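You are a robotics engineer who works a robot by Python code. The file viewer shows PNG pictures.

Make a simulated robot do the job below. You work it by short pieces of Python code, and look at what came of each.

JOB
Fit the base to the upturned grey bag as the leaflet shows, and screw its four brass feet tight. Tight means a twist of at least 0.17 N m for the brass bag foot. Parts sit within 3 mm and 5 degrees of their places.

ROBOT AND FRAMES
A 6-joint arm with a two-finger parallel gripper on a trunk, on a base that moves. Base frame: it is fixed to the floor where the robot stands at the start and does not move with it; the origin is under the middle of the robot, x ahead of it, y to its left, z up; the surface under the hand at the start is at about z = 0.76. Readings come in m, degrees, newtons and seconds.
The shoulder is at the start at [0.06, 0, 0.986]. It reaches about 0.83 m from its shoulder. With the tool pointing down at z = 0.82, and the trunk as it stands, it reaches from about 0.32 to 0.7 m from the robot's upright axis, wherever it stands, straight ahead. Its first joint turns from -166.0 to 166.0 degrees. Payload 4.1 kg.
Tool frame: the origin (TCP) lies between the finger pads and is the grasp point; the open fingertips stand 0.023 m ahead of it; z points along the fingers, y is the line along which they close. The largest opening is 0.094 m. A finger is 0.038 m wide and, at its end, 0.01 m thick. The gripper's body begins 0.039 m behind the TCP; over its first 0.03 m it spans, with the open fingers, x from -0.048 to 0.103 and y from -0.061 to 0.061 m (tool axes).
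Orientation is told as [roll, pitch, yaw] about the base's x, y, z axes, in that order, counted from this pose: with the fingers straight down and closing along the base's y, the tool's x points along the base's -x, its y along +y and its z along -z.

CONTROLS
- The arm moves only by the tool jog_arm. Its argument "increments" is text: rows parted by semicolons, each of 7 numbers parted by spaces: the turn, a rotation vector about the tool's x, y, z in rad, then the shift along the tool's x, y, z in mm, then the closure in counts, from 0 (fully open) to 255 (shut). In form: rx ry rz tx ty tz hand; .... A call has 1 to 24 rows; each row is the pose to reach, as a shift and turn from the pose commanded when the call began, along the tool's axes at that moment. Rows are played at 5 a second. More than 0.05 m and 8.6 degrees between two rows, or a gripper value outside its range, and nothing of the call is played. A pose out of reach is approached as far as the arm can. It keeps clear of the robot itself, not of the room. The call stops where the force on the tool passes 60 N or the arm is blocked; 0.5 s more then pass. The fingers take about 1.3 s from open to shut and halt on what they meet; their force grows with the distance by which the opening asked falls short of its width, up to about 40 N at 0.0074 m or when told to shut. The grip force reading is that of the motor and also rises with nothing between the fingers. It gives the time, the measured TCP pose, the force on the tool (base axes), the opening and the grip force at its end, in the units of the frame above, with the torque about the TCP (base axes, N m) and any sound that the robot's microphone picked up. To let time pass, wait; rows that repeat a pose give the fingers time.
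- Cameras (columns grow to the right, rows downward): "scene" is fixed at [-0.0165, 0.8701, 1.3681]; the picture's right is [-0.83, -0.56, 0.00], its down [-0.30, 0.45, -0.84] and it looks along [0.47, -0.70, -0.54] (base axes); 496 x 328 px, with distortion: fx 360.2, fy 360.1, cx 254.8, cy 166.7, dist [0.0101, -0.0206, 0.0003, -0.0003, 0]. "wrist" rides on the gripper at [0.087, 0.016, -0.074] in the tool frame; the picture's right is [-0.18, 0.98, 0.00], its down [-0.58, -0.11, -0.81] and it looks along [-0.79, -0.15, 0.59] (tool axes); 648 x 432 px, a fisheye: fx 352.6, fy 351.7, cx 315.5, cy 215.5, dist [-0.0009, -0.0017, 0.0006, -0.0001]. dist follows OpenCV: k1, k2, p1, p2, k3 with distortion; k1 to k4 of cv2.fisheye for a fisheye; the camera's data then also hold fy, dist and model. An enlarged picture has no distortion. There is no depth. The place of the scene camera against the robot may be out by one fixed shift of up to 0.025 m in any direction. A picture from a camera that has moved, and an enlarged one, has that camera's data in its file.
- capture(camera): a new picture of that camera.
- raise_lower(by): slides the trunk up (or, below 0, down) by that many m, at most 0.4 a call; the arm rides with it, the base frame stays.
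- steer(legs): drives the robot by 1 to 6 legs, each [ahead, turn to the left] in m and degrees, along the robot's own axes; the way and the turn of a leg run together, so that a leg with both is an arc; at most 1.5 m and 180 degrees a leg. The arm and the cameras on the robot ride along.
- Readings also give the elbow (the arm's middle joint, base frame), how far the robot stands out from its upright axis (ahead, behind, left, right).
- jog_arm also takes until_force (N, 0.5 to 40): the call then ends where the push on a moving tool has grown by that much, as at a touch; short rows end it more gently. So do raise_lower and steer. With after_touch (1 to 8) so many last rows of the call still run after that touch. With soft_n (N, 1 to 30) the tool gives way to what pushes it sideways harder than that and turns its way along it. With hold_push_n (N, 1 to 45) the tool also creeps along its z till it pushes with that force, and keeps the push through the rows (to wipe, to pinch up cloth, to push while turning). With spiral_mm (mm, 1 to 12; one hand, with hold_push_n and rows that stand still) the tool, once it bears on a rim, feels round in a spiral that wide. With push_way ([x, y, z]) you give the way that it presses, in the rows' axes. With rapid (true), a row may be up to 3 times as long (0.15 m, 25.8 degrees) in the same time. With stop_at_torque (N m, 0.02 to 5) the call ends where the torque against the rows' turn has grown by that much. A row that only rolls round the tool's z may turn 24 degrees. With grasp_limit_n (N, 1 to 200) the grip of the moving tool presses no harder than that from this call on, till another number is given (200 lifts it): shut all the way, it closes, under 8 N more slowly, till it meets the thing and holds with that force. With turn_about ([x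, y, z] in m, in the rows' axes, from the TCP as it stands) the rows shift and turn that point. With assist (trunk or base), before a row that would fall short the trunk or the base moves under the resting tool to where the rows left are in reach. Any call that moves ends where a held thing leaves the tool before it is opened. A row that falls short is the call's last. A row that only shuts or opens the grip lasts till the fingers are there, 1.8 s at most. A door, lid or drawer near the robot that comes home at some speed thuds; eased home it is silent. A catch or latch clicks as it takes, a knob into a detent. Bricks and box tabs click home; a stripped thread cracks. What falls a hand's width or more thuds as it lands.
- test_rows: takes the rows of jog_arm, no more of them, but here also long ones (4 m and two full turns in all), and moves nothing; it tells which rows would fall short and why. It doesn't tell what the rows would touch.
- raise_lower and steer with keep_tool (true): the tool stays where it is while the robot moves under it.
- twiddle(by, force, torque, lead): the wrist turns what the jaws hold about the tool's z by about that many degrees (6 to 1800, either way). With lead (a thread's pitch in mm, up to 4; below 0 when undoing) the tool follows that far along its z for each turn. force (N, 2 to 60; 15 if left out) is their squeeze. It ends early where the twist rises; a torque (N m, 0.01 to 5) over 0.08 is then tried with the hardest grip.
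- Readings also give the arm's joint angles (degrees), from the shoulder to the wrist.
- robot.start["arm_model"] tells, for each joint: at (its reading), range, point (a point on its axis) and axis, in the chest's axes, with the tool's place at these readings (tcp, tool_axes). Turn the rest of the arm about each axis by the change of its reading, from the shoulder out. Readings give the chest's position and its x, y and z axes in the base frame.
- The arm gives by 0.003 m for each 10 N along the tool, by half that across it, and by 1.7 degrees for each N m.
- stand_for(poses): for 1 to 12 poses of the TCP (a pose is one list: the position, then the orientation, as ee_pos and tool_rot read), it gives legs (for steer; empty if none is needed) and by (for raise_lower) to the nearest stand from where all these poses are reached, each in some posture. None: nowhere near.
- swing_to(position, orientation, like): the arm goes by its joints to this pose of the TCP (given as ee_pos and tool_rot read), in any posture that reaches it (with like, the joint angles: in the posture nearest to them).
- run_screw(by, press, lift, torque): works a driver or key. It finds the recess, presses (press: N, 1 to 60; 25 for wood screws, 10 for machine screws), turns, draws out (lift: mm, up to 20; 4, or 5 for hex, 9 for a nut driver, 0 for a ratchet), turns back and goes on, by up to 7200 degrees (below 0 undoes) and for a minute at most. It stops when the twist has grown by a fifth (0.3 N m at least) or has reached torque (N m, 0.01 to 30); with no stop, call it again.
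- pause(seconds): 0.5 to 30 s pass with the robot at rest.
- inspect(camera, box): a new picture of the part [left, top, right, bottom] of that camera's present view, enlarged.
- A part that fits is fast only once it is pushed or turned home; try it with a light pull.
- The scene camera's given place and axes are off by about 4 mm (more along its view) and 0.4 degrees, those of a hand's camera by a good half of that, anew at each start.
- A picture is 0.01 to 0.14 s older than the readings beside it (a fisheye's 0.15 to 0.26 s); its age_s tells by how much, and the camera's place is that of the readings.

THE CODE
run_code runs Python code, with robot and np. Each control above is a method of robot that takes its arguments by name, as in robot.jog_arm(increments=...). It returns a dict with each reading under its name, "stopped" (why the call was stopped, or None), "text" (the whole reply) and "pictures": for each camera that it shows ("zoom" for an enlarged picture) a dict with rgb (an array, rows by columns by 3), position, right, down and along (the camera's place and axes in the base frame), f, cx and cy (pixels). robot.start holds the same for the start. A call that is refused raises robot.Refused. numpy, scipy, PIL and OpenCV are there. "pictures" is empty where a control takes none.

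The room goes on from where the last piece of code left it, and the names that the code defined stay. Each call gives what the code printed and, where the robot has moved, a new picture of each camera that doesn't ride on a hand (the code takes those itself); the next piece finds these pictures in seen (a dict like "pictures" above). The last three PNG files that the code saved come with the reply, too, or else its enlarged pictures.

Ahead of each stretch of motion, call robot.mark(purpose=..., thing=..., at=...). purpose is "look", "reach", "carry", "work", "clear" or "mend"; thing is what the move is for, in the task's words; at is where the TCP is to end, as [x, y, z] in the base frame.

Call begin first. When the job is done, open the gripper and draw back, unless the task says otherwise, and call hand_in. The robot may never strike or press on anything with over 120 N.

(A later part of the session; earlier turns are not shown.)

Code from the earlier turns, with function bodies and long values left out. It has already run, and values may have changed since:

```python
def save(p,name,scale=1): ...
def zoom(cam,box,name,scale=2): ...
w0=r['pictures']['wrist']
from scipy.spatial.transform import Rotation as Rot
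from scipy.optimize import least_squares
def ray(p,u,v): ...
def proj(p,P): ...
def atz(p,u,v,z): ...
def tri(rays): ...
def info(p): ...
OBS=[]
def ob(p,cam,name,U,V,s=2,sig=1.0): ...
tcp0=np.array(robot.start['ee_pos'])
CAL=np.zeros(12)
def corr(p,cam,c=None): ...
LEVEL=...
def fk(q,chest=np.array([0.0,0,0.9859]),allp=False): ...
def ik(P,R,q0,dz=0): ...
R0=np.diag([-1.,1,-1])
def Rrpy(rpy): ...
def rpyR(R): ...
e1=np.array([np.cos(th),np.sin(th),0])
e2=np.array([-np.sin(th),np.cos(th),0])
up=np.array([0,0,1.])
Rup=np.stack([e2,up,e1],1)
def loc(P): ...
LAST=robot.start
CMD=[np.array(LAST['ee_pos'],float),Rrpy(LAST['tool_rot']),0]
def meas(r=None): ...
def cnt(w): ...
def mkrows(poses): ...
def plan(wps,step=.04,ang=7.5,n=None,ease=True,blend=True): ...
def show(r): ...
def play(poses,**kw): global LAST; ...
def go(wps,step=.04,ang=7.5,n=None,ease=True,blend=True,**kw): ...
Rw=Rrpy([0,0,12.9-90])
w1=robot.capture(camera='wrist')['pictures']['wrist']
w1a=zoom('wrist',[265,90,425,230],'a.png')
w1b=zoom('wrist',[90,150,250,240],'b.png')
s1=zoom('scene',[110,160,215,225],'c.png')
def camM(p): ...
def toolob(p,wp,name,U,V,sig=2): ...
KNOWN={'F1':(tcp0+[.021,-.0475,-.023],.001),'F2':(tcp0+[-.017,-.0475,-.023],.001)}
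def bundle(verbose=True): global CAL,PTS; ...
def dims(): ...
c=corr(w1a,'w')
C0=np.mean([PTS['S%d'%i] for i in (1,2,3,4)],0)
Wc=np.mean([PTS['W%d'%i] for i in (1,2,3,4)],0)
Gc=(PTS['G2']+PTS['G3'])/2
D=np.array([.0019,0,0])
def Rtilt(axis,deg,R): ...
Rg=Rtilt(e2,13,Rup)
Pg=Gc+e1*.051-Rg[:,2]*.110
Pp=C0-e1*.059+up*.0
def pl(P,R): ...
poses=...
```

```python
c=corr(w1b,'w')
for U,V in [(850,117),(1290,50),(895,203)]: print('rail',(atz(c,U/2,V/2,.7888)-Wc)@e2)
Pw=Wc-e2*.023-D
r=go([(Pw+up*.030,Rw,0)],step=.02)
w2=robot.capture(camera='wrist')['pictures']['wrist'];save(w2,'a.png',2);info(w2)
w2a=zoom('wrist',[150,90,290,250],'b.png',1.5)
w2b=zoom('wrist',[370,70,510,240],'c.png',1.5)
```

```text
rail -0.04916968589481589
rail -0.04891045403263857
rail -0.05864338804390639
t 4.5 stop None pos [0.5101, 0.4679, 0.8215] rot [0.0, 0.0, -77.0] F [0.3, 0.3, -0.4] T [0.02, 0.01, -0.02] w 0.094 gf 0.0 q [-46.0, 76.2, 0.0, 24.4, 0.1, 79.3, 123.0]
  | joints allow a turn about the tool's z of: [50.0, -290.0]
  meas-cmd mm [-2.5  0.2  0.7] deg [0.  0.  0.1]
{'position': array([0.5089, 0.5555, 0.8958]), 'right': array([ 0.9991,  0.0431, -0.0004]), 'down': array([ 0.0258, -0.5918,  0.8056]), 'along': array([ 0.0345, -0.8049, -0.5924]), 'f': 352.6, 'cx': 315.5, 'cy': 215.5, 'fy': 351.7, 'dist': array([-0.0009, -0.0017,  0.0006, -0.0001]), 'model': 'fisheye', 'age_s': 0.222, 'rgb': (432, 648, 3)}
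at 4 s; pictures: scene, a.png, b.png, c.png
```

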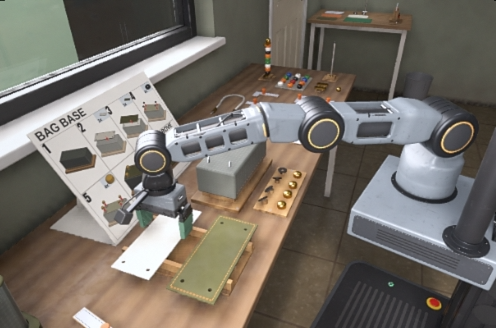

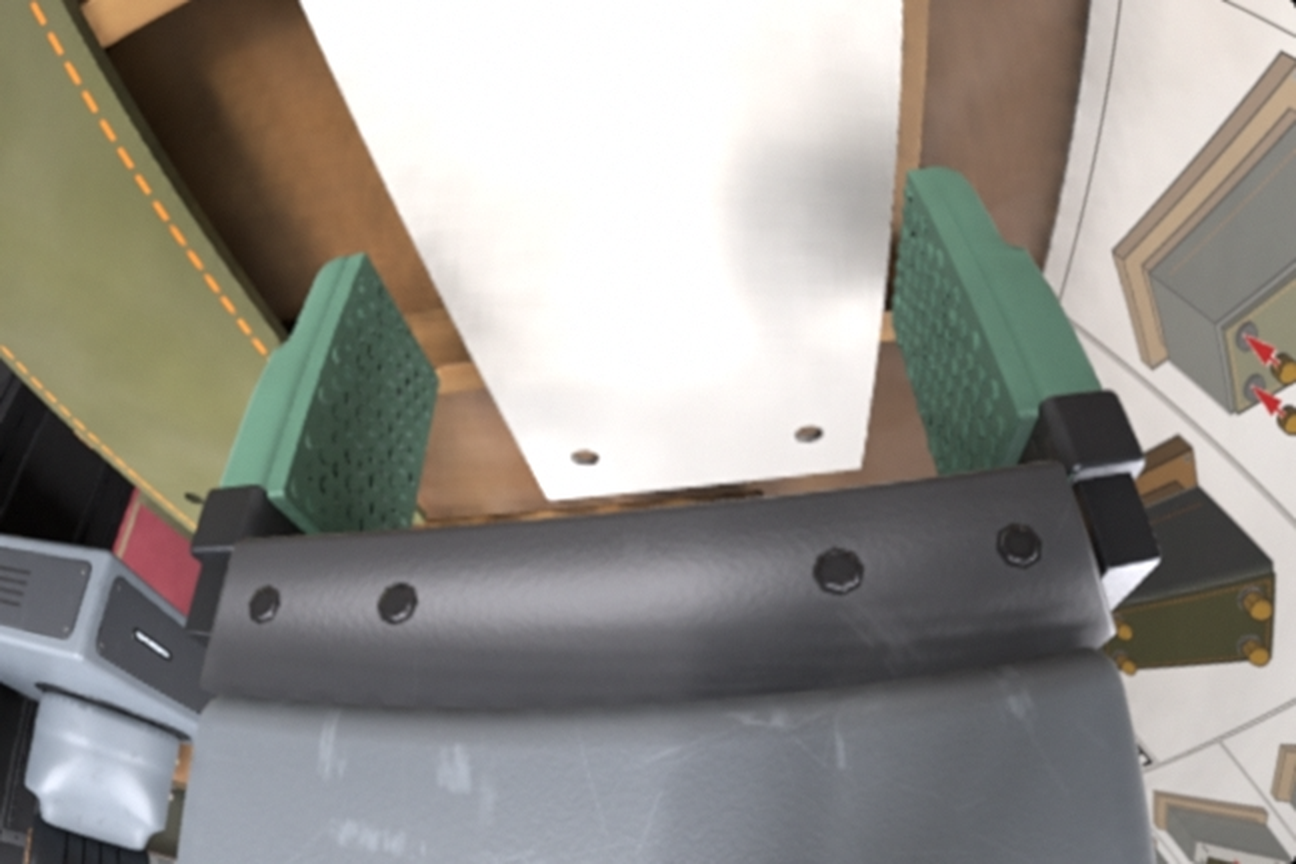

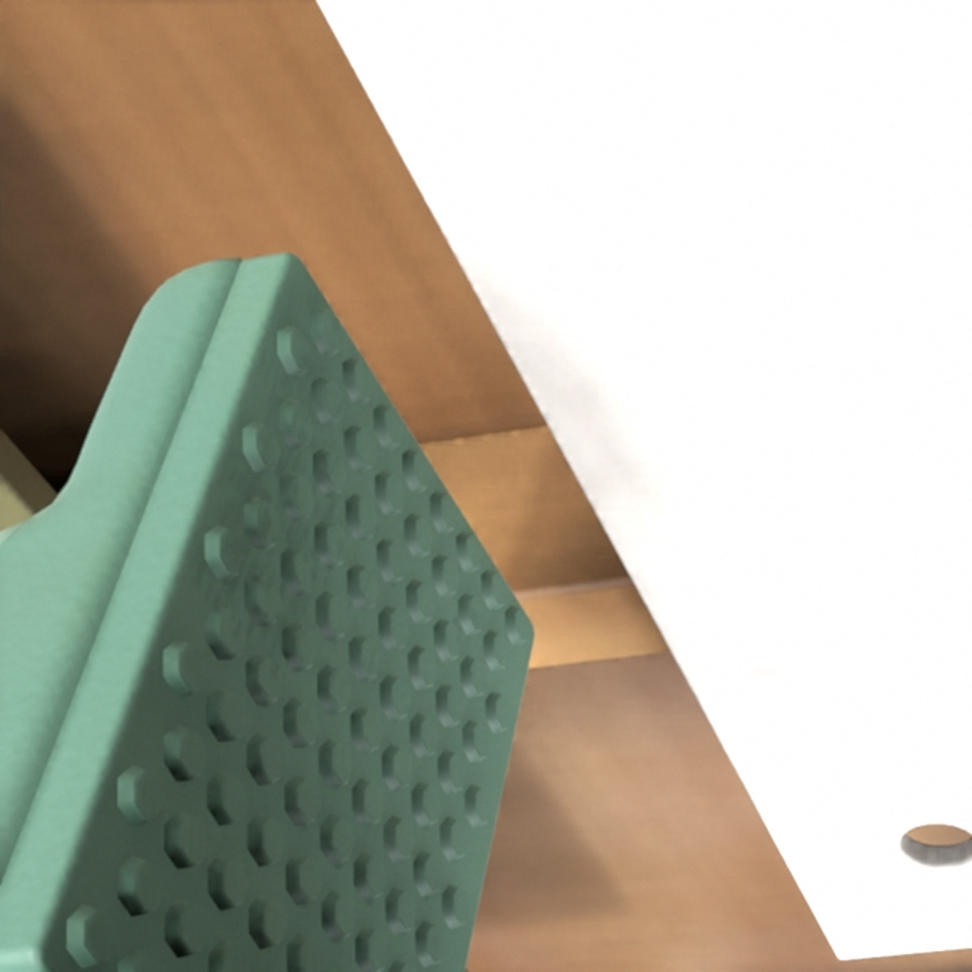

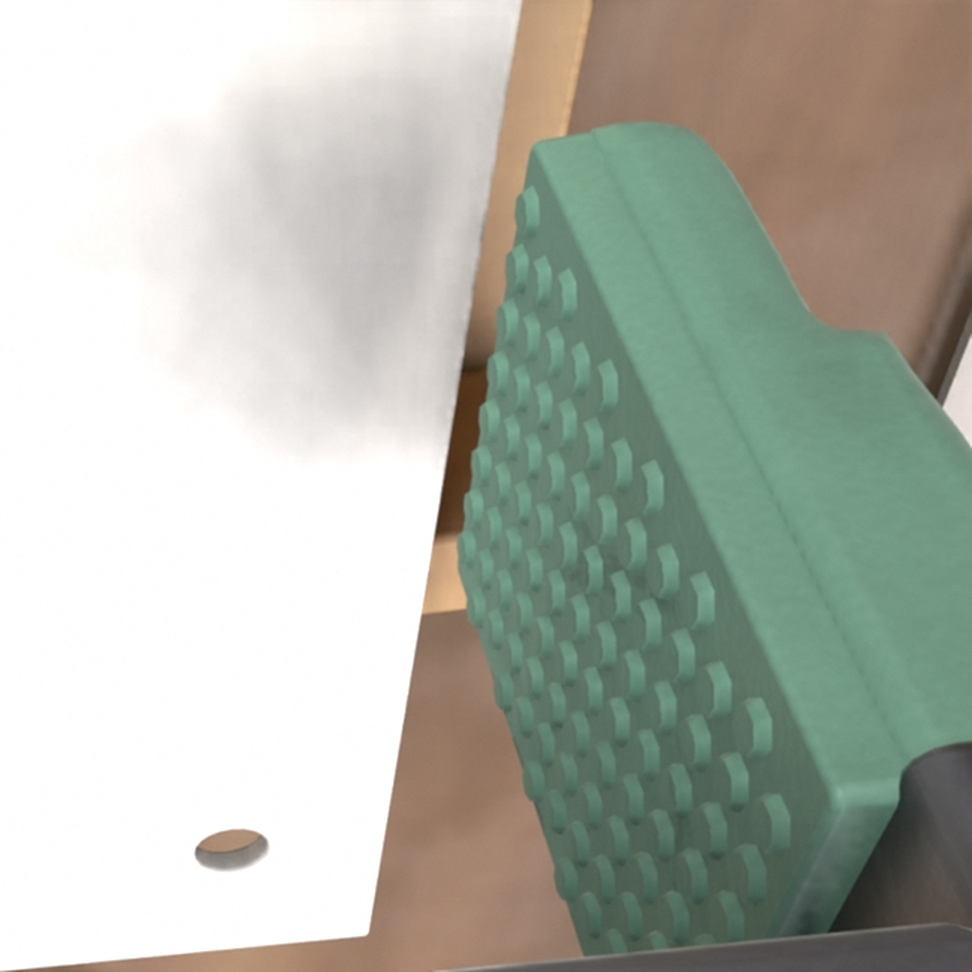

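```python
def at(p,U,V,z,s=2,cam='w'): return atz(corr(p,cam),(U+.5)/s-.5,(V+.5)/s-.5,z)
zt=w2['position'][2]-.0743-.023
for zt_ in (zt,zt+.001):
  L=[at(w2a,294,252,zt_,1.5),at(w2a,536,630,zt_,1.5)];Rr=[at(w2b,533,143,zt_,1.5)]
  print('tip z',zt_,[loc(x) for x in L+Rr],'gap',(Rr[0]-L[0])@e1,'mid',((Rr[0]+L[0])/2-C0)@e1)
for zp in (.7908,.7898):
  E=[at(w2a,317,0,zp,1.5),at(w2a,840,961,zp,1.5),at(w2b,521,0,zp,1.5),at(w2b,369,935,zp,1.5)]
  print(zp,[loc(x) for x in E],'w',(E[2]-E[0])@e1,(E[3]-E[1])@e1,'mid',(np.mean(E,0)-C0)@e1)
print(loc(Wc),loc(meas()[0]))
for wp,pos in [(w0,tcp0),(w1,[0.5099, 0.4677, 0.8827]),(w2,meas()[0])]:
    R=camM(wp)@camM(w0).T@R0; print(wp['position']-R@[.087,.016,-.074]-pos)
```

```text
tip z 0.7985 [array([0.0006, 0.2938, 0.7985]), array([0.0009, 0.2568, 0.7985]), array([0.0957, 0.2942, 0.7985])] gap 0.09510936130722208 mid 0.04817974012594867
tip z 0.7995 [array([0.0013, 0.2945, 0.7995]), array([0.0015, 0.2579, 0.7995]), array([0.0954, 0.2949, 0.7995])] gap 0.09411999258437133 mid 0.04831743085090962
0.7908 [array([0.0064, 0.3054, 0.7908]), array([0.0061, 0.1908, 0.7908]), array([0.0962, 0.2991, 0.7908]), array([0.0963, 0.1908, 0.7908])] w 0.08975999046532686 0.09017193387956227 mid 0.05125462226538049
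0.7898 [array([0.0059, 0.3048, 0.7898]), array([0.0056, 0.1891, 0.7898]), array([0.0965, 0.2985, 0.7898]), array([0.0966, 0.1892, 0.7898])] w 0.09062446907836355 0.09104037992028638 mid 0.051156756702143286
[0.05   0.2987 0.7908] [0.0458 0.2769 0.8215]
[0.0021 0.0004 0.0003]
[0.001  0.0002 0.0005]
[ 0.0027 -0.0007  0.0003]
at 4 s; pictures: none, as the robot has not moved
```

```python
P=CMD[0].copy()
r=play([(P+e1*.002-up*.001,Rw,0),(P+e1*.003-up*.003,Rw,0),(P+e1*.003-up*.005,Rw,0),(P+e1*.003-up*.008,Rw,0),(P+e1*.003-up*.011,Rw,0),(P+e1*.003-up*.0135,Rw,0)],until_force=4)
w3=robot.capture(camera='wrist')['pictures']['wrist'];save(w3,'a.png',2)
s3=zoom('scene',[125,205,195,250],'b.png')
```

```text
t 6.0 stop None pos [0.5156, 0.4691, 0.8095] rot [0.0, 0.0, -77.0] F [0.9, -0.5, -0.1] T [-0.01, 0.01, 0.02] w 0.094 gf 0.1 q [-45.9, 81.6, 0.0, 15.4, 0.1, 83.0, 122.8]
  | joints allow a turn about the tool's z of: [50.0, -290.0]
  meas-cmd mm [0.1 0.8 2.2] deg [0.  0.  0.1]
at 6 s; pictures: scene, a.png, b.png
```

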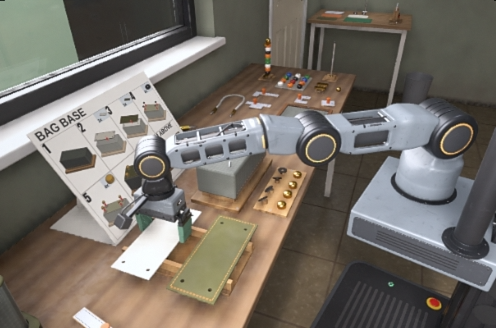

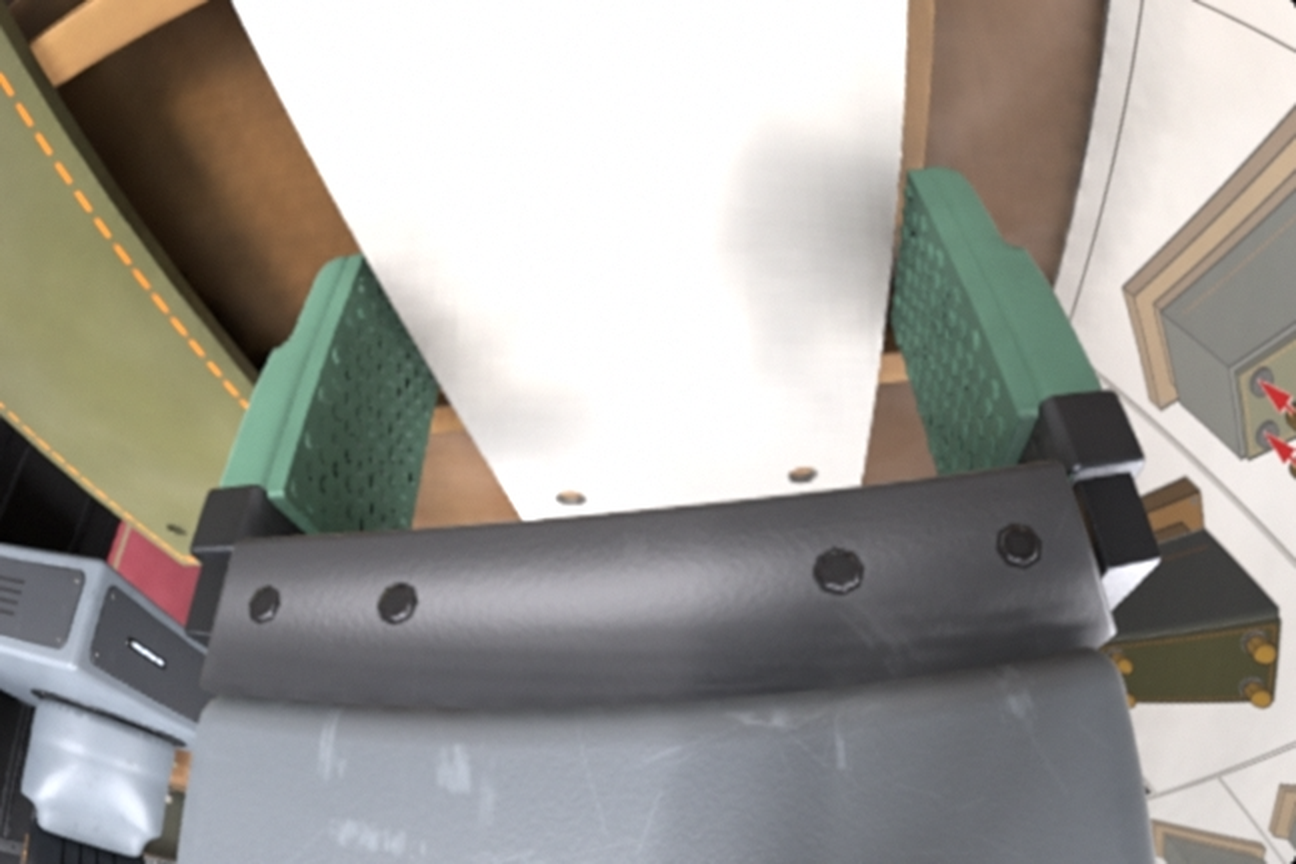

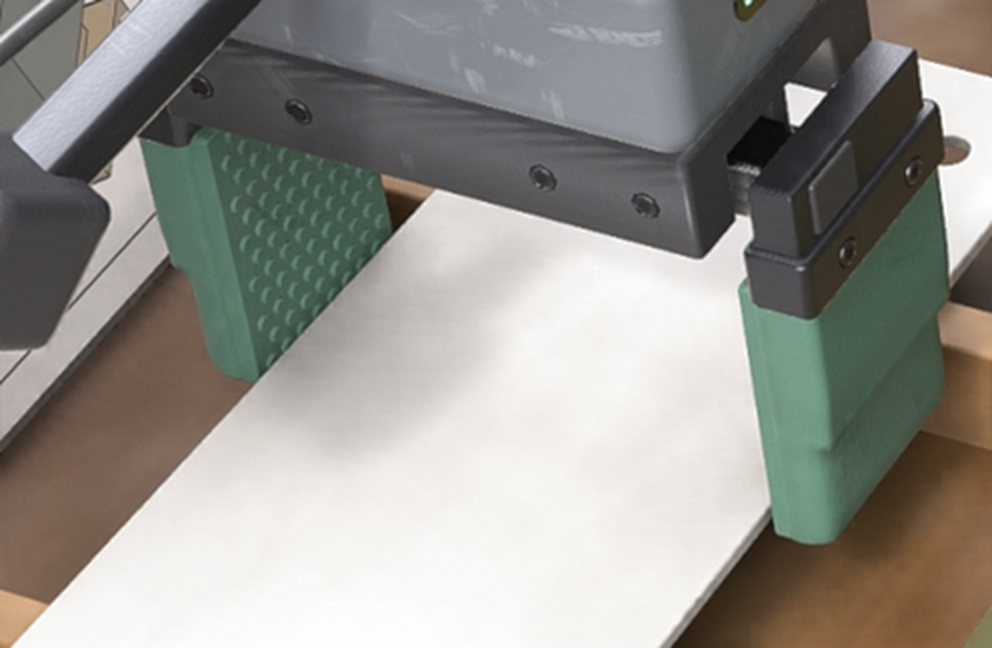

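```python
r=play([(CMD[0]-up*.0005,Rw,255)],grasp_limit_n=20)
w3a=zoom('wrist',[270,200,420,280],'a.png')
s3=zoom('scene',[108,245,168,285],'b.png')
```

```text
t 7.0 stop None pos [0.5137, 0.4683, 0.8083] rot [0.0, 0.0, -77.5] F [-0.6, -0.5, 0.9] T [-0.03, -0.01, -0.01] w 0.0912 gf 17.8 q [-45.9, 80.4, 0.0, 17.8, 0.1, 81.8, 123.3]
  | joints allow a turn about the tool's z of: [50.0, -290.0]
  meas-cmd mm [-1.8 -0.   1.5] deg [ 0.   0.  -0.4]
at 7 s; pictures: scene, a.png, b.png
```

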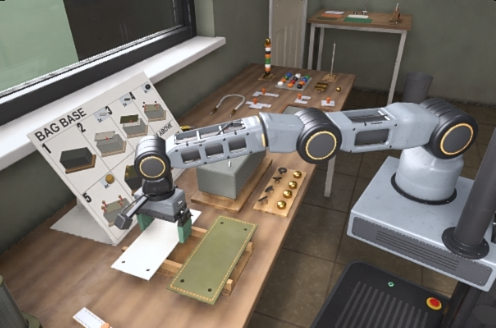

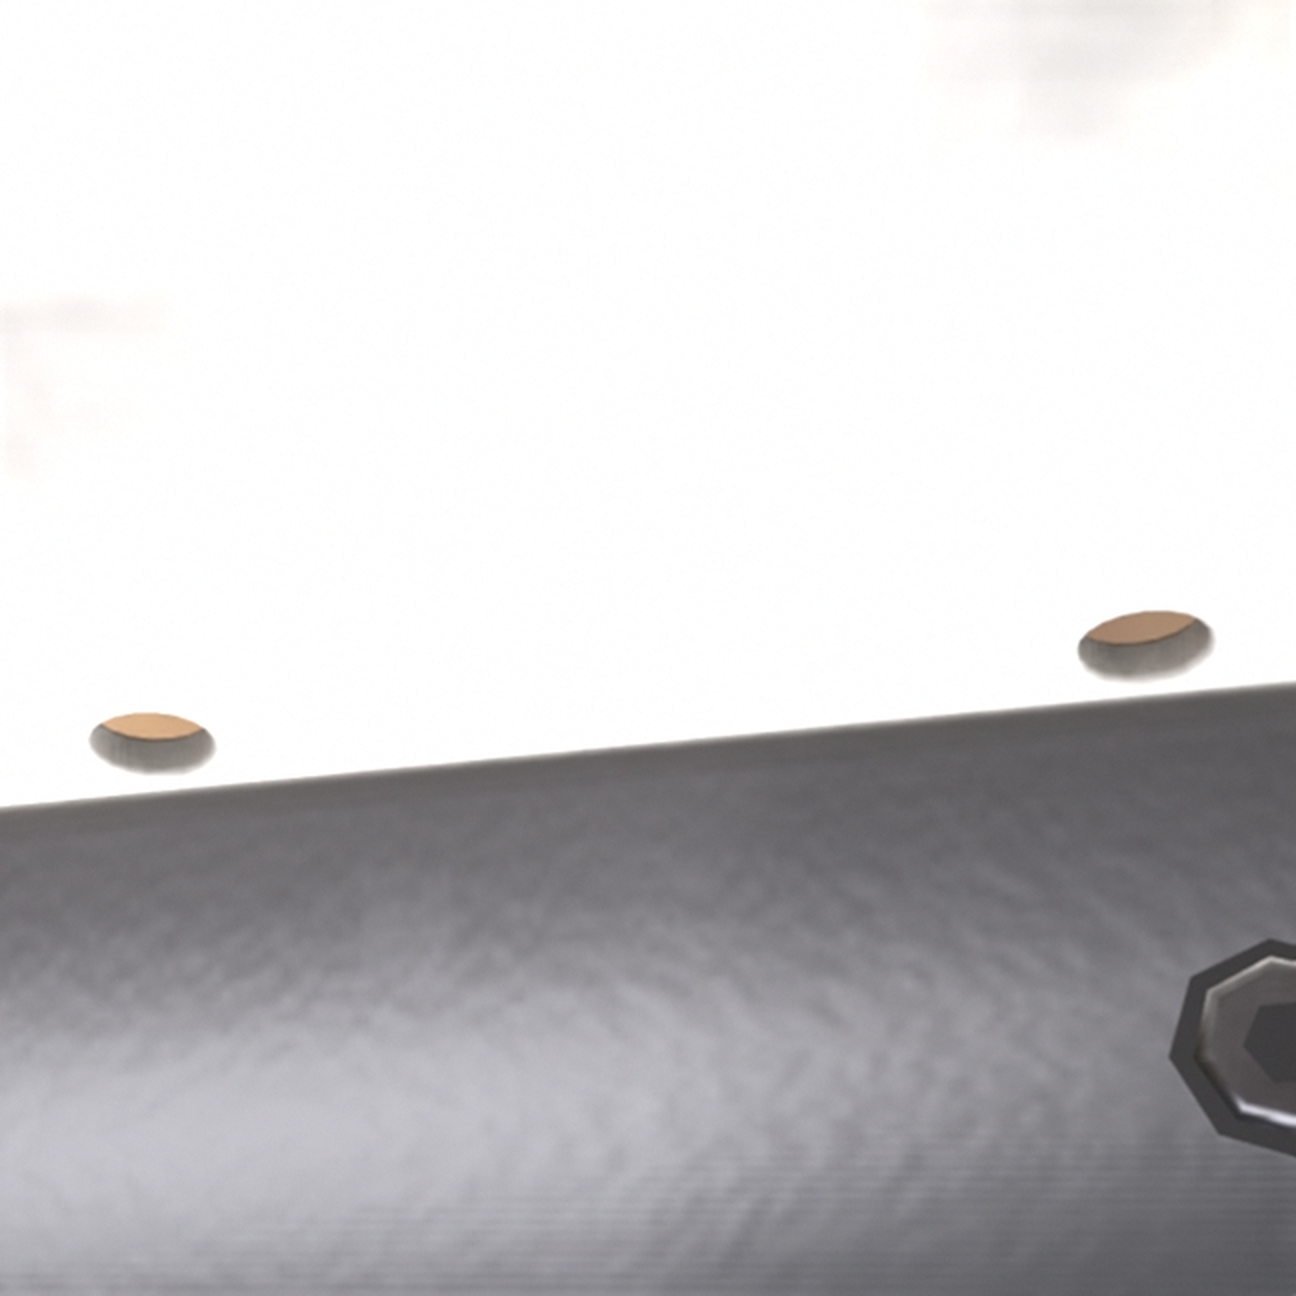

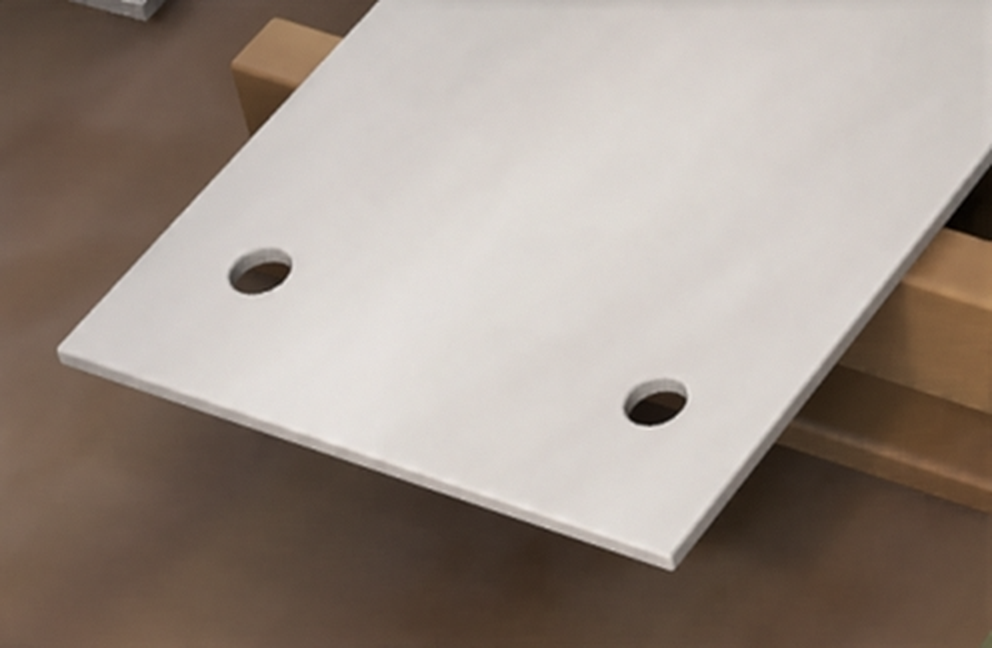

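```python
for zp in (.790,.7908):
    h=[at(w3a,152,743,zp),at(w3a,1146,645,zp)];print([loc(x) for x in h],np.linalg.norm(h[0]-h[1]))
h=[at(s3,260,271,.7908,cam='s'),at(s3,655,402,.7908,cam='s')];print([loc(x) for x in h],np.linalg.norm(h[0]-h[1]))
print([loc(PTS[n]) for n in ('W2','W1','W3','W4')])
P=CMD[0].copy();Ppick=P.copy()
sh=C0-Wc;sh[2]=0
T=P+sh+up*.104
robot.mark(purpose='carry',thing='white base board',at=list(map(float,T-up*.017)))
r=go([(P+up*.03-e2*.002,Rw,255),(P+up*.128-e2*.035,Rw,255),(T+up*.018+e2*.02,Rw,255),(T,Rw,255)],step=.025)
w4=robot.capture(camera='wrist')['pictures']['wrist'];save(w4,'a.png',2)
w4a=zoom('wrist',[270,200,420,280],'b.png',1)
s4=zoom('scene',[190,140,250,180],'c.png')
```

```text
[array([0.0195, 0.21  , 0.79  ]), array([0.0791, 0.2099, 0.79  ])] 0.05959991632354825
[array([0.0199, 0.2114, 0.7908]), array([0.079 , 0.2112, 0.7908])] 0.05907387515100538
[array([0.0797, 0.3889, 0.7908]), array([0.0199, 0.389 , 0.7908])] 0.059741218550752546
[array([0.0202, 0.2091, 0.7908]), array([0.08  , 0.2091, 0.7908]), array([0.0799, 0.3883, 0.7908]), array([0.0201, 0.3883, 0.7909])]
t 11.0 stop None pos [0.5329, 0.166, 0.9096] rot [0.0, 0.0, -77.5] F [1.0, -0.4, -1.7] T [0.0, 0.0, 0.0] w 0.0912 gf 18.4 q [-19.3, 31.3, 0.0, 89.6, 0.0, 59.2, 96.7]
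  | joints allow a turn about the tool's z of: [70.0, -260.0]
  meas-cmd mm [-0.5 -0.  -1.2] deg [ 0.   0.  -0.4]
at 11 s; pictures: scene, a.png, b.png, c.png
```

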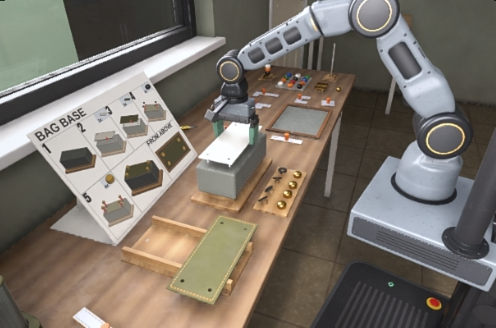

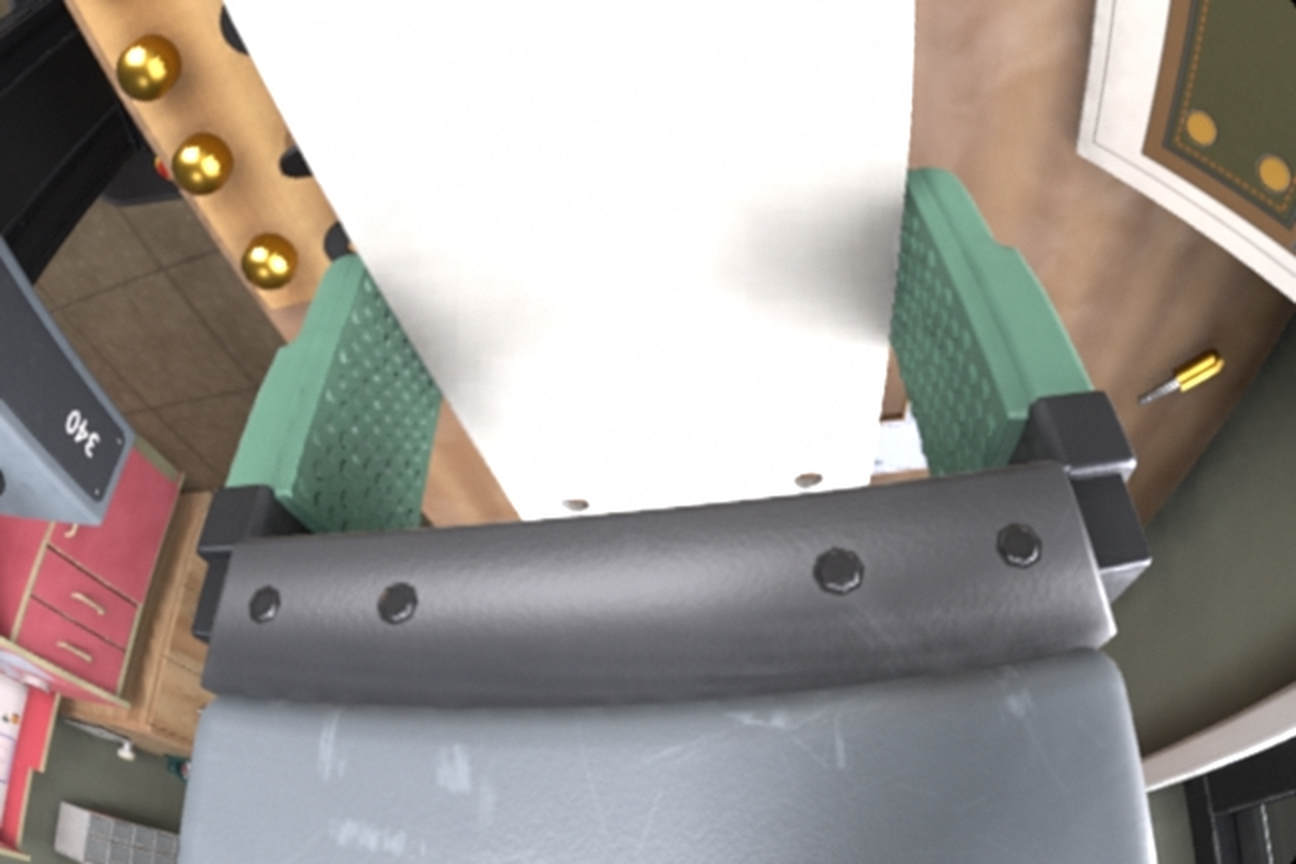

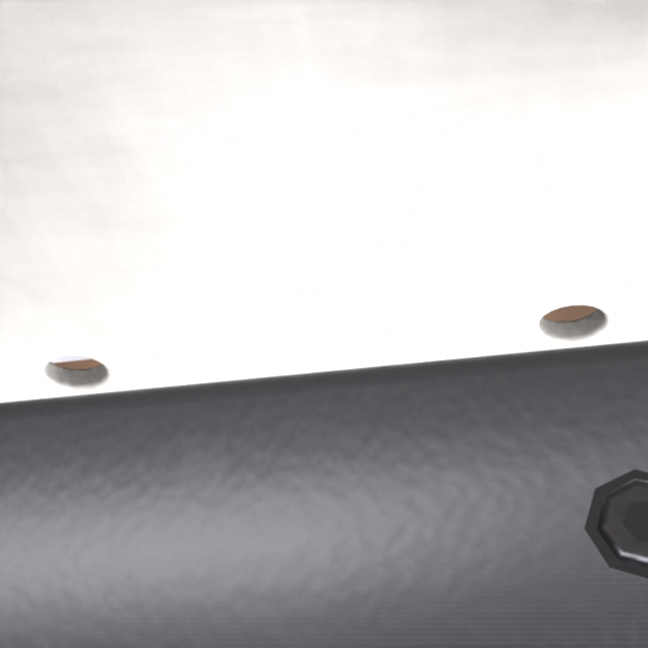

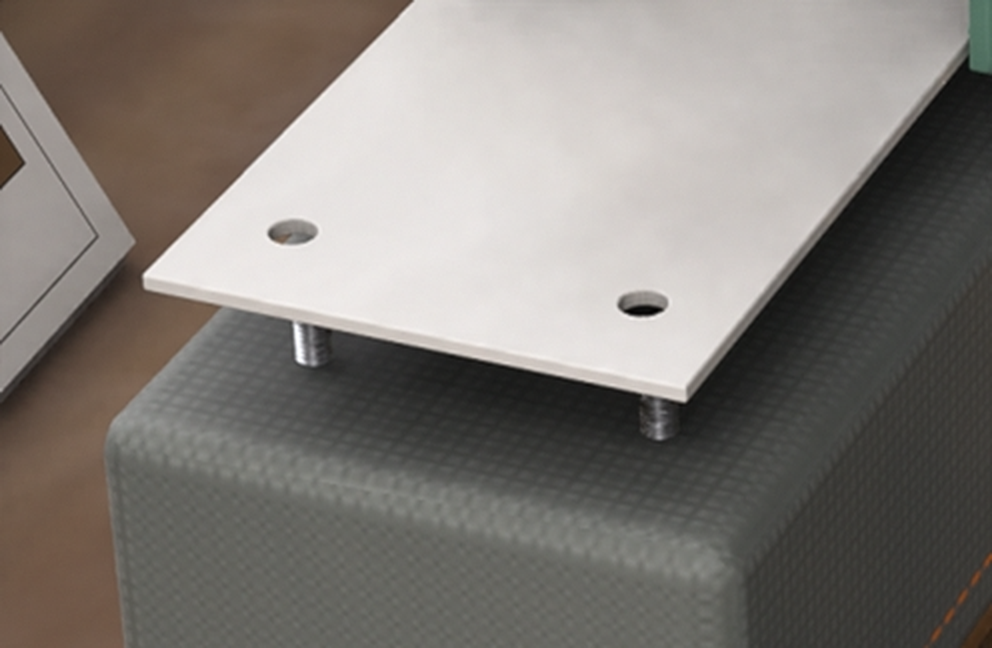

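```python
print('studs',[loc(PTS[n]) for n in ('S2','S1','S3','S4')])
for zp in (.892,.893,.894,.895):
    h=[at(s4,292.5,232,zp,cam='s'),at(s4,643,304,zp,cam='s')];print(zp,[loc(x) for x in h],np.linalg.norm(h[0]-h[1]))
zp=w4a['position'][2]-(w3a['position'][2]-.7899)
h=[at(w4a,77,371.5,zp,1),at(w4a,574,322.5,zp,1)];print(zp,[loc(x) for x in h],np.linalg.norm(h[0]-h[1]))
# stud length
for n,(U,V) in dict(S3=(313,356),S4=(660,429)).items():
    o,d=ray(corr(s4,'s'),U/2-.25,V/2-.25);P_,e=tri([(o,d),(PTS[n],up)]);print(n,P_,e)
print(fk(LAST['joint angles'],np.array(LAST['chest position']))[0],fk([-45.9, 80.4, 0.0, 17.8, 0.1, 81.8, 123.3],np.array(LAST['chest position']))[0],LAST['chest position'])
```

```text
studs [array([-0.0298, -0.0895,  0.8856]), array([ 0.0298, -0.0896,  0.8856]), array([0.0298, 0.0895, 0.8859]), array([-0.0298,  0.0896,  0.8858])]
0.892 [array([0.0325, 0.0889, 0.892 ]), array([-0.0276,  0.0891,  0.892 ])] 0.060080005941254344
0.893 [array([0.0317, 0.0904, 0.893 ]), array([-0.0283,  0.0906,  0.893 ])] 0.05995090794554818
0.894 [array([0.0308, 0.0918, 0.894 ]), array([-0.029 ,  0.0921,  0.894 ])] 0.05982180994984231
0.895 [array([0.03  , 0.0933, 0.895 ]), array([-0.0297,  0.0935,  0.895 ])] 0.05969271195413636
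0.893 [array([-0.0285, -0.0895,  0.893 ]), array([ 0.0311, -0.0895,  0.893 ])] 0.05967579544313508
S3 [0.5365 0.2818 0.8702] [np.float64(0.00023596903739941984), np.float64(0.00023596903739937062)]
S4 [0.4782 0.2684 0.8701] [np.float64(5.1626454602496655e-05), np.float64(5.1626454602426324e-05)]
[0.5328 0.1643 0.9118] [0.5142 0.4676 0.81  ] [0.0005, -0.001, 0.9827]
at 11 s; pictures: none, as the robot has not moved
```

```python
P=CMD[0]-e1*.0016-e2*.0003;Rw2=Rtilt(up,.15,Rw)
r=play([(P-up*d,Rw2,255) for d in (.001,.0025,.0045,.007,.010,.013,.0155,.017)],until_force=4)
w5a=zoom('wrist',[270,200,420,280],'b.png',1)
s5=zoom('scene',[190,140,250,180],'c.png')
```

```text
t 12.8 stop stopped in row 6: the force on the tool changed by as much as was asked; the commanded pose now lies on the row's line, as far along as the tool got pos [0.5308, 0.1654, 0.905] rot [-0.1, -0.1, -77.2] F [0.6, -0.3, -1.2] T [-0.07, -0.02, -0.15] w 0.0912 gf 18.8 q [-19.4, 31.4, 0.0, 90.5, -0.1, 58.2, 96.6]
  | joints allow a turn about the tool's z of: [70.0, -260.0]
  meas-cmd mm [0. 0. 0.] deg [0. 0. 0.]
at 13 s; pictures: scene, b.png, c.png
```

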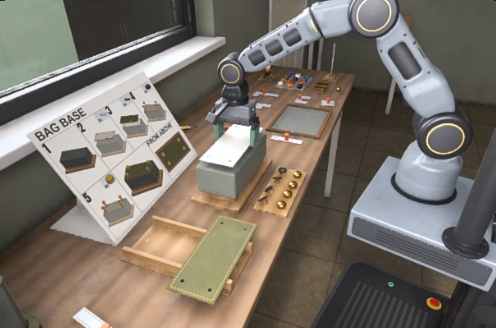

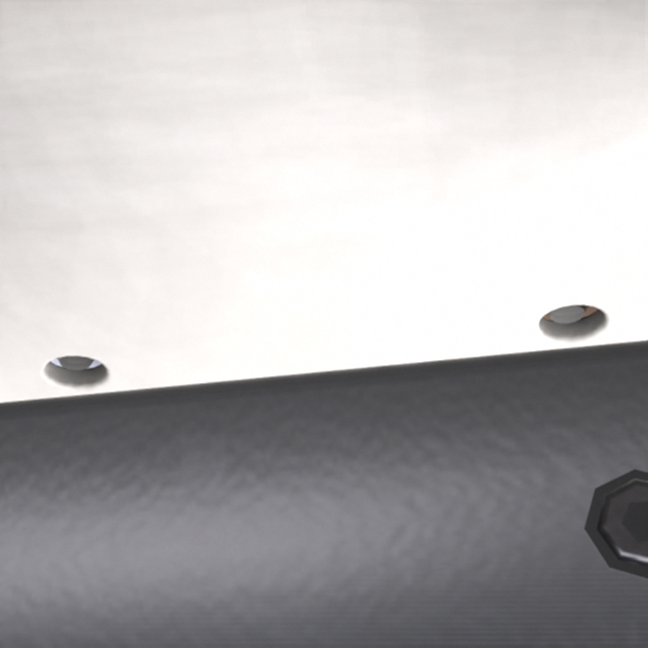

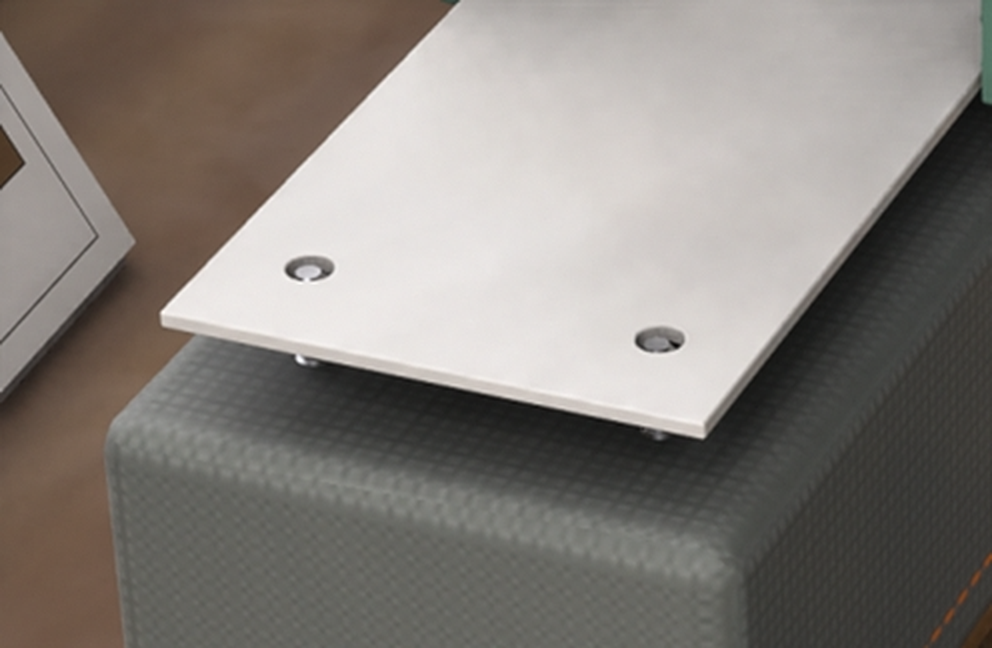

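```python
P=CMD[0].copy();R=CMD[1]
r=play([(P-up*d,R,255) for d in (.002,.004,.006,.008,.010,.0115)],until_force=12)
w5a=zoom('wrist',[270,200,420,280],'b.png',1)
s5=zoom('scene',[190,125,275,180],'c.png')
```

```text
t 14.3 stop None pos [0.5303, 0.1644, 0.894] rot [0.1, 0.2, -77.5] F [2.6, -0.3, 0.4] T [0.07, -0.03, -0.34] w 0.0912 gf 17.6 q [-19.3, 32.2, 0.0, 91.3, 0.2, 56.5, 96.6]
  | joints allow a turn about the tool's z of: [70.0, -260.0]
  meas-cmd mm [-0.5 -1.   0.5] deg [ 0.34 -0.13 -0.3 ]
at 14 s; pictures: scene, b.png, c.png
```

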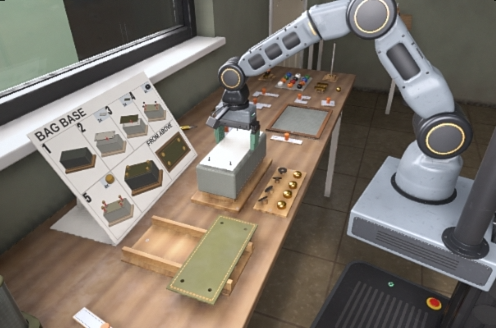

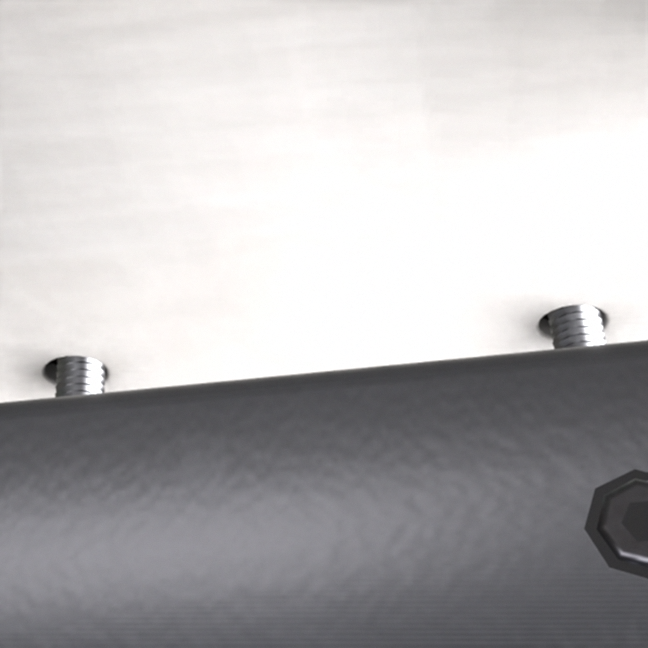

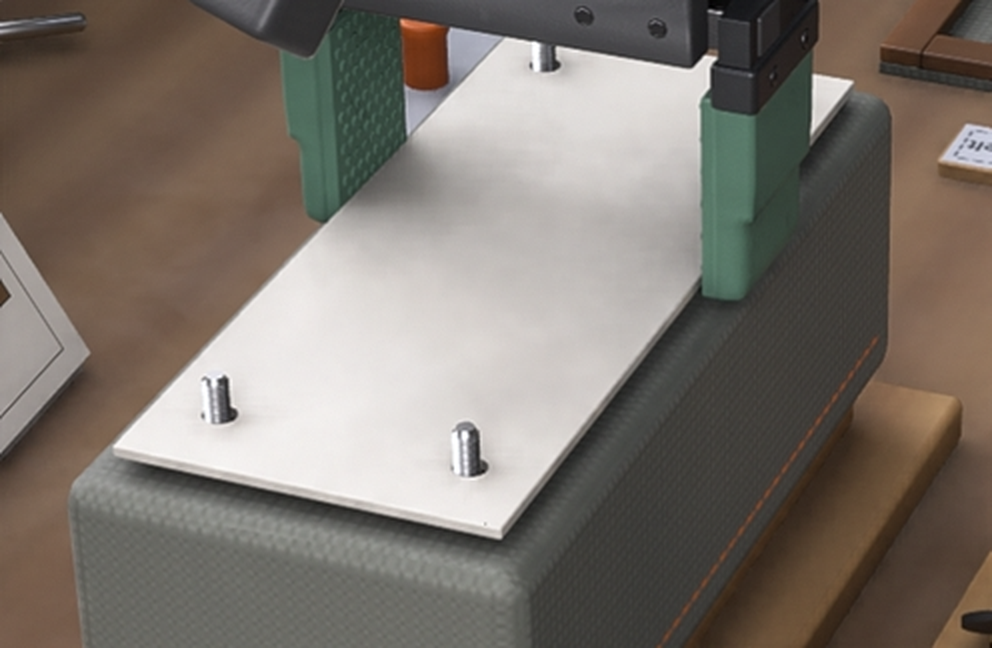

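```python
P=CMD[0].copy();R=Rtilt(up,-.3,CMD[1])
robot.mark(purpose='clear',thing='white base board',at=list(map(float,P+up*.04)))
P1=P+e1*.0004-up*.0005
r=play([(P1,R,255),(P1,R,0),(P1+up*.003,R,0),(P1+up*.012,R,0),(P1+up*.028,R,0),(P1+up*.04,R,0)])
s6=zoom('scene',[190,125,275,180],'a.png')
w6a=zoom('wrist',[270,160,420,260],'b.png',1.5)
Gc=(PTS['G2']+PTS['G3'])/2;Gc[2]=.7897
Rg=Rtilt(e2,12,Rup)
Pg=Gc+e1*.0507-Rg[:,2]*(.1013-.015+.023)-D
Ppre=Pg-Rg[:,2]*.035
ch=np.array(LAST['chest position'])
qa=np.array(LAST['joint angles']);qb=ik(Ppre,Rg,[-79,61,0,103,67,-84,76])[0];print(qa,qb,Pg,Ppre)
qm=np.array([-62,12,0,118,25,5,92.])
path=[]
for t in np.linspace(0,1,21)[1:]:
    s_=.5*t+.5*(3*t*t-2*t**3)
    q=(1-s_)**2*qa+2*s_*(1-s_)*(2*qm-.5*qa-.5*qb)+s_**2*qb
    p,Rr,pts=fk(q,ch,True);path.append((p,Rr))
    print(q.round(0),loc(p),Rr[:,2].round(2),pts[5].round(3), round(np.linalg.norm(p-path[max(0,len(path)-2)][0]),3),round(np.degrees(Rot.from_matrix(Rr@path[max(0,len(path)-2)][1].T).magnitude()),1))
```

```text
t 16.0 stop None pos [0.5296, 0.1653, 0.9319] rot [0.0, 0.1, -77.5] F [-0.2, 0.8, 0.5] T [0.0, 0.01, -0.02] w 0.094 gf 0.1 q [-19.4, 29.2, 0.0, 88.9, 0.1, 61.9, 96.7]
  | joints allow a turn about the tool's z of: [70.0, -270.0]
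  meas-cmd mm [-1.6 -0.2 -1.1] deg [ 0.22 -0.05  0.  ]
[-19.4  29.2   0.   88.9   0.1  61.9  96.7] [-82.2  49.1   0.  111.8  74.2 -72.   71.2] [0.3168 0.4467 0.8124] [0.2834 0.439  0.8197]
[-22.  27.   0.  92.   1.  59.  97.] [-0.0098  0.0045  0.9407] [ 0.04  0.03 -1.  ] [0.51  0.185 1.117] 0.0 0.0
[-26.  24.   0.  95.   2.  56.  97.] [-0.0206  0.0371  0.9479] [ 0.08  0.07 -0.99] [0.485 0.207 1.124] 0.035 4.4
[-30.  21.   0.  98.   3.  52.  97.] [-0.0346  0.0731  0.9548] [ 0.12  0.12 -0.99] [0.456 0.23  1.129] 0.039 5.0
[-35.  18.   0. 101.   5.  47.  97.] [-0.0518  0.1109  0.9607] [ 0.16  0.19 -0.97] [0.424 0.251 1.132] 0.042 5.5
[-39.  16.   0. 105.   7.  41.  97.] [-0.0715  0.1491  0.9655] [ 0.19  0.26 -0.95] [0.391 0.27  1.133] 0.043 5.8
[-44.  14.   0. 108.  10.  35.  96.] [-0.0929  0.1864  0.969 ] [ 0.22  0.35 -0.91] [0.357 0.287 1.131] 0.043 6.0
[-49.  12.   0. 111.  13.  28.  96.] [-0.1147  0.2217  0.9712] [ 0.24  0.43 -0.87] [0.324 0.302 1.125] 0.042 6.0
[-54.  11.   0. 114.  17.  21.  95.] [-0.1356  0.2542  0.9718] [ 0.25  0.51 -0.82] [0.294 0.314 1.117] 0.039 5.8
[-58.  11.   0. 116.  21.  13.  93.] [-0.1543  0.2833  0.9708] [ 0.27  0.59 -0.76] [0.265 0.326 1.106] 0.035 5.5
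[-62.  12.   0. 118.  25.   5.  92.] [-0.1697  0.3083  0.9677] [ 0.3   0.65 -0.7 ] [0.24  0.336 1.092] 0.03 5.1
[-66.  14.   0. 119.  30.  -4.  90.] [-0.1809  0.3287  0.9619] [ 0.34  0.69 -0.64] [0.217 0.346 1.075] 0.024 4.9
[-69.  16.   0. 120.  35. -12.  88.] [-0.1876  0.3442  0.953 ] [ 0.4   0.71 -0.58] [0.197 0.356 1.056] 0.019 4.9
[-72.  19.   0. 120.  40. -21.  86.] [-0.1902  0.3541  0.9407] [ 0.47  0.71 -0.53] [0.179 0.365 1.034] 0.016 5.2
[-75.  23.   0. 119.  46. -30.  84.] [-0.1896  0.3584  0.9251] [ 0.56  0.68 -0.48] [0.164 0.375 1.01 ] 0.016 5.8
[-77.  27.   0. 119.  51. -38.  82.] [-0.187   0.3569  0.9068] [ 0.65  0.63 -0.43] [0.151 0.383 0.984] 0.019 6.4
[-78.  32.   0. 117.  57. -46.  79.] [-0.1837  0.3503  0.8869] [ 0.73  0.56 -0.39] [0.14  0.39  0.956] 0.021 7.0
[-80.  37.   0. 116.  62. -54.  77.] [-0.1811  0.3396  0.8667] [ 0.81  0.47 -0.35] [0.132 0.395 0.928] 0.023 7.3
[-81.  41.   0. 115.  67. -61.  75.] [-0.1798  0.3261  0.8475] [ 0.87  0.38 -0.3 ] [0.125 0.398 0.901] 0.023 7.3
[-82.  46.   0. 113.  71. -67.  73.] [-0.1799  0.3118  0.8305] [ 0.92  0.29 -0.25] [0.119 0.399 0.875] 0.022 6.8
[-82.  49.   0. 112.  74. -72.  71.] [-0.1812  0.2983  0.8166] [ 0.95  0.22 -0.21] [0.115 0.399 0.853] 0.019 6.0
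at 16 s; pictures: scene, a.png, b.png
```

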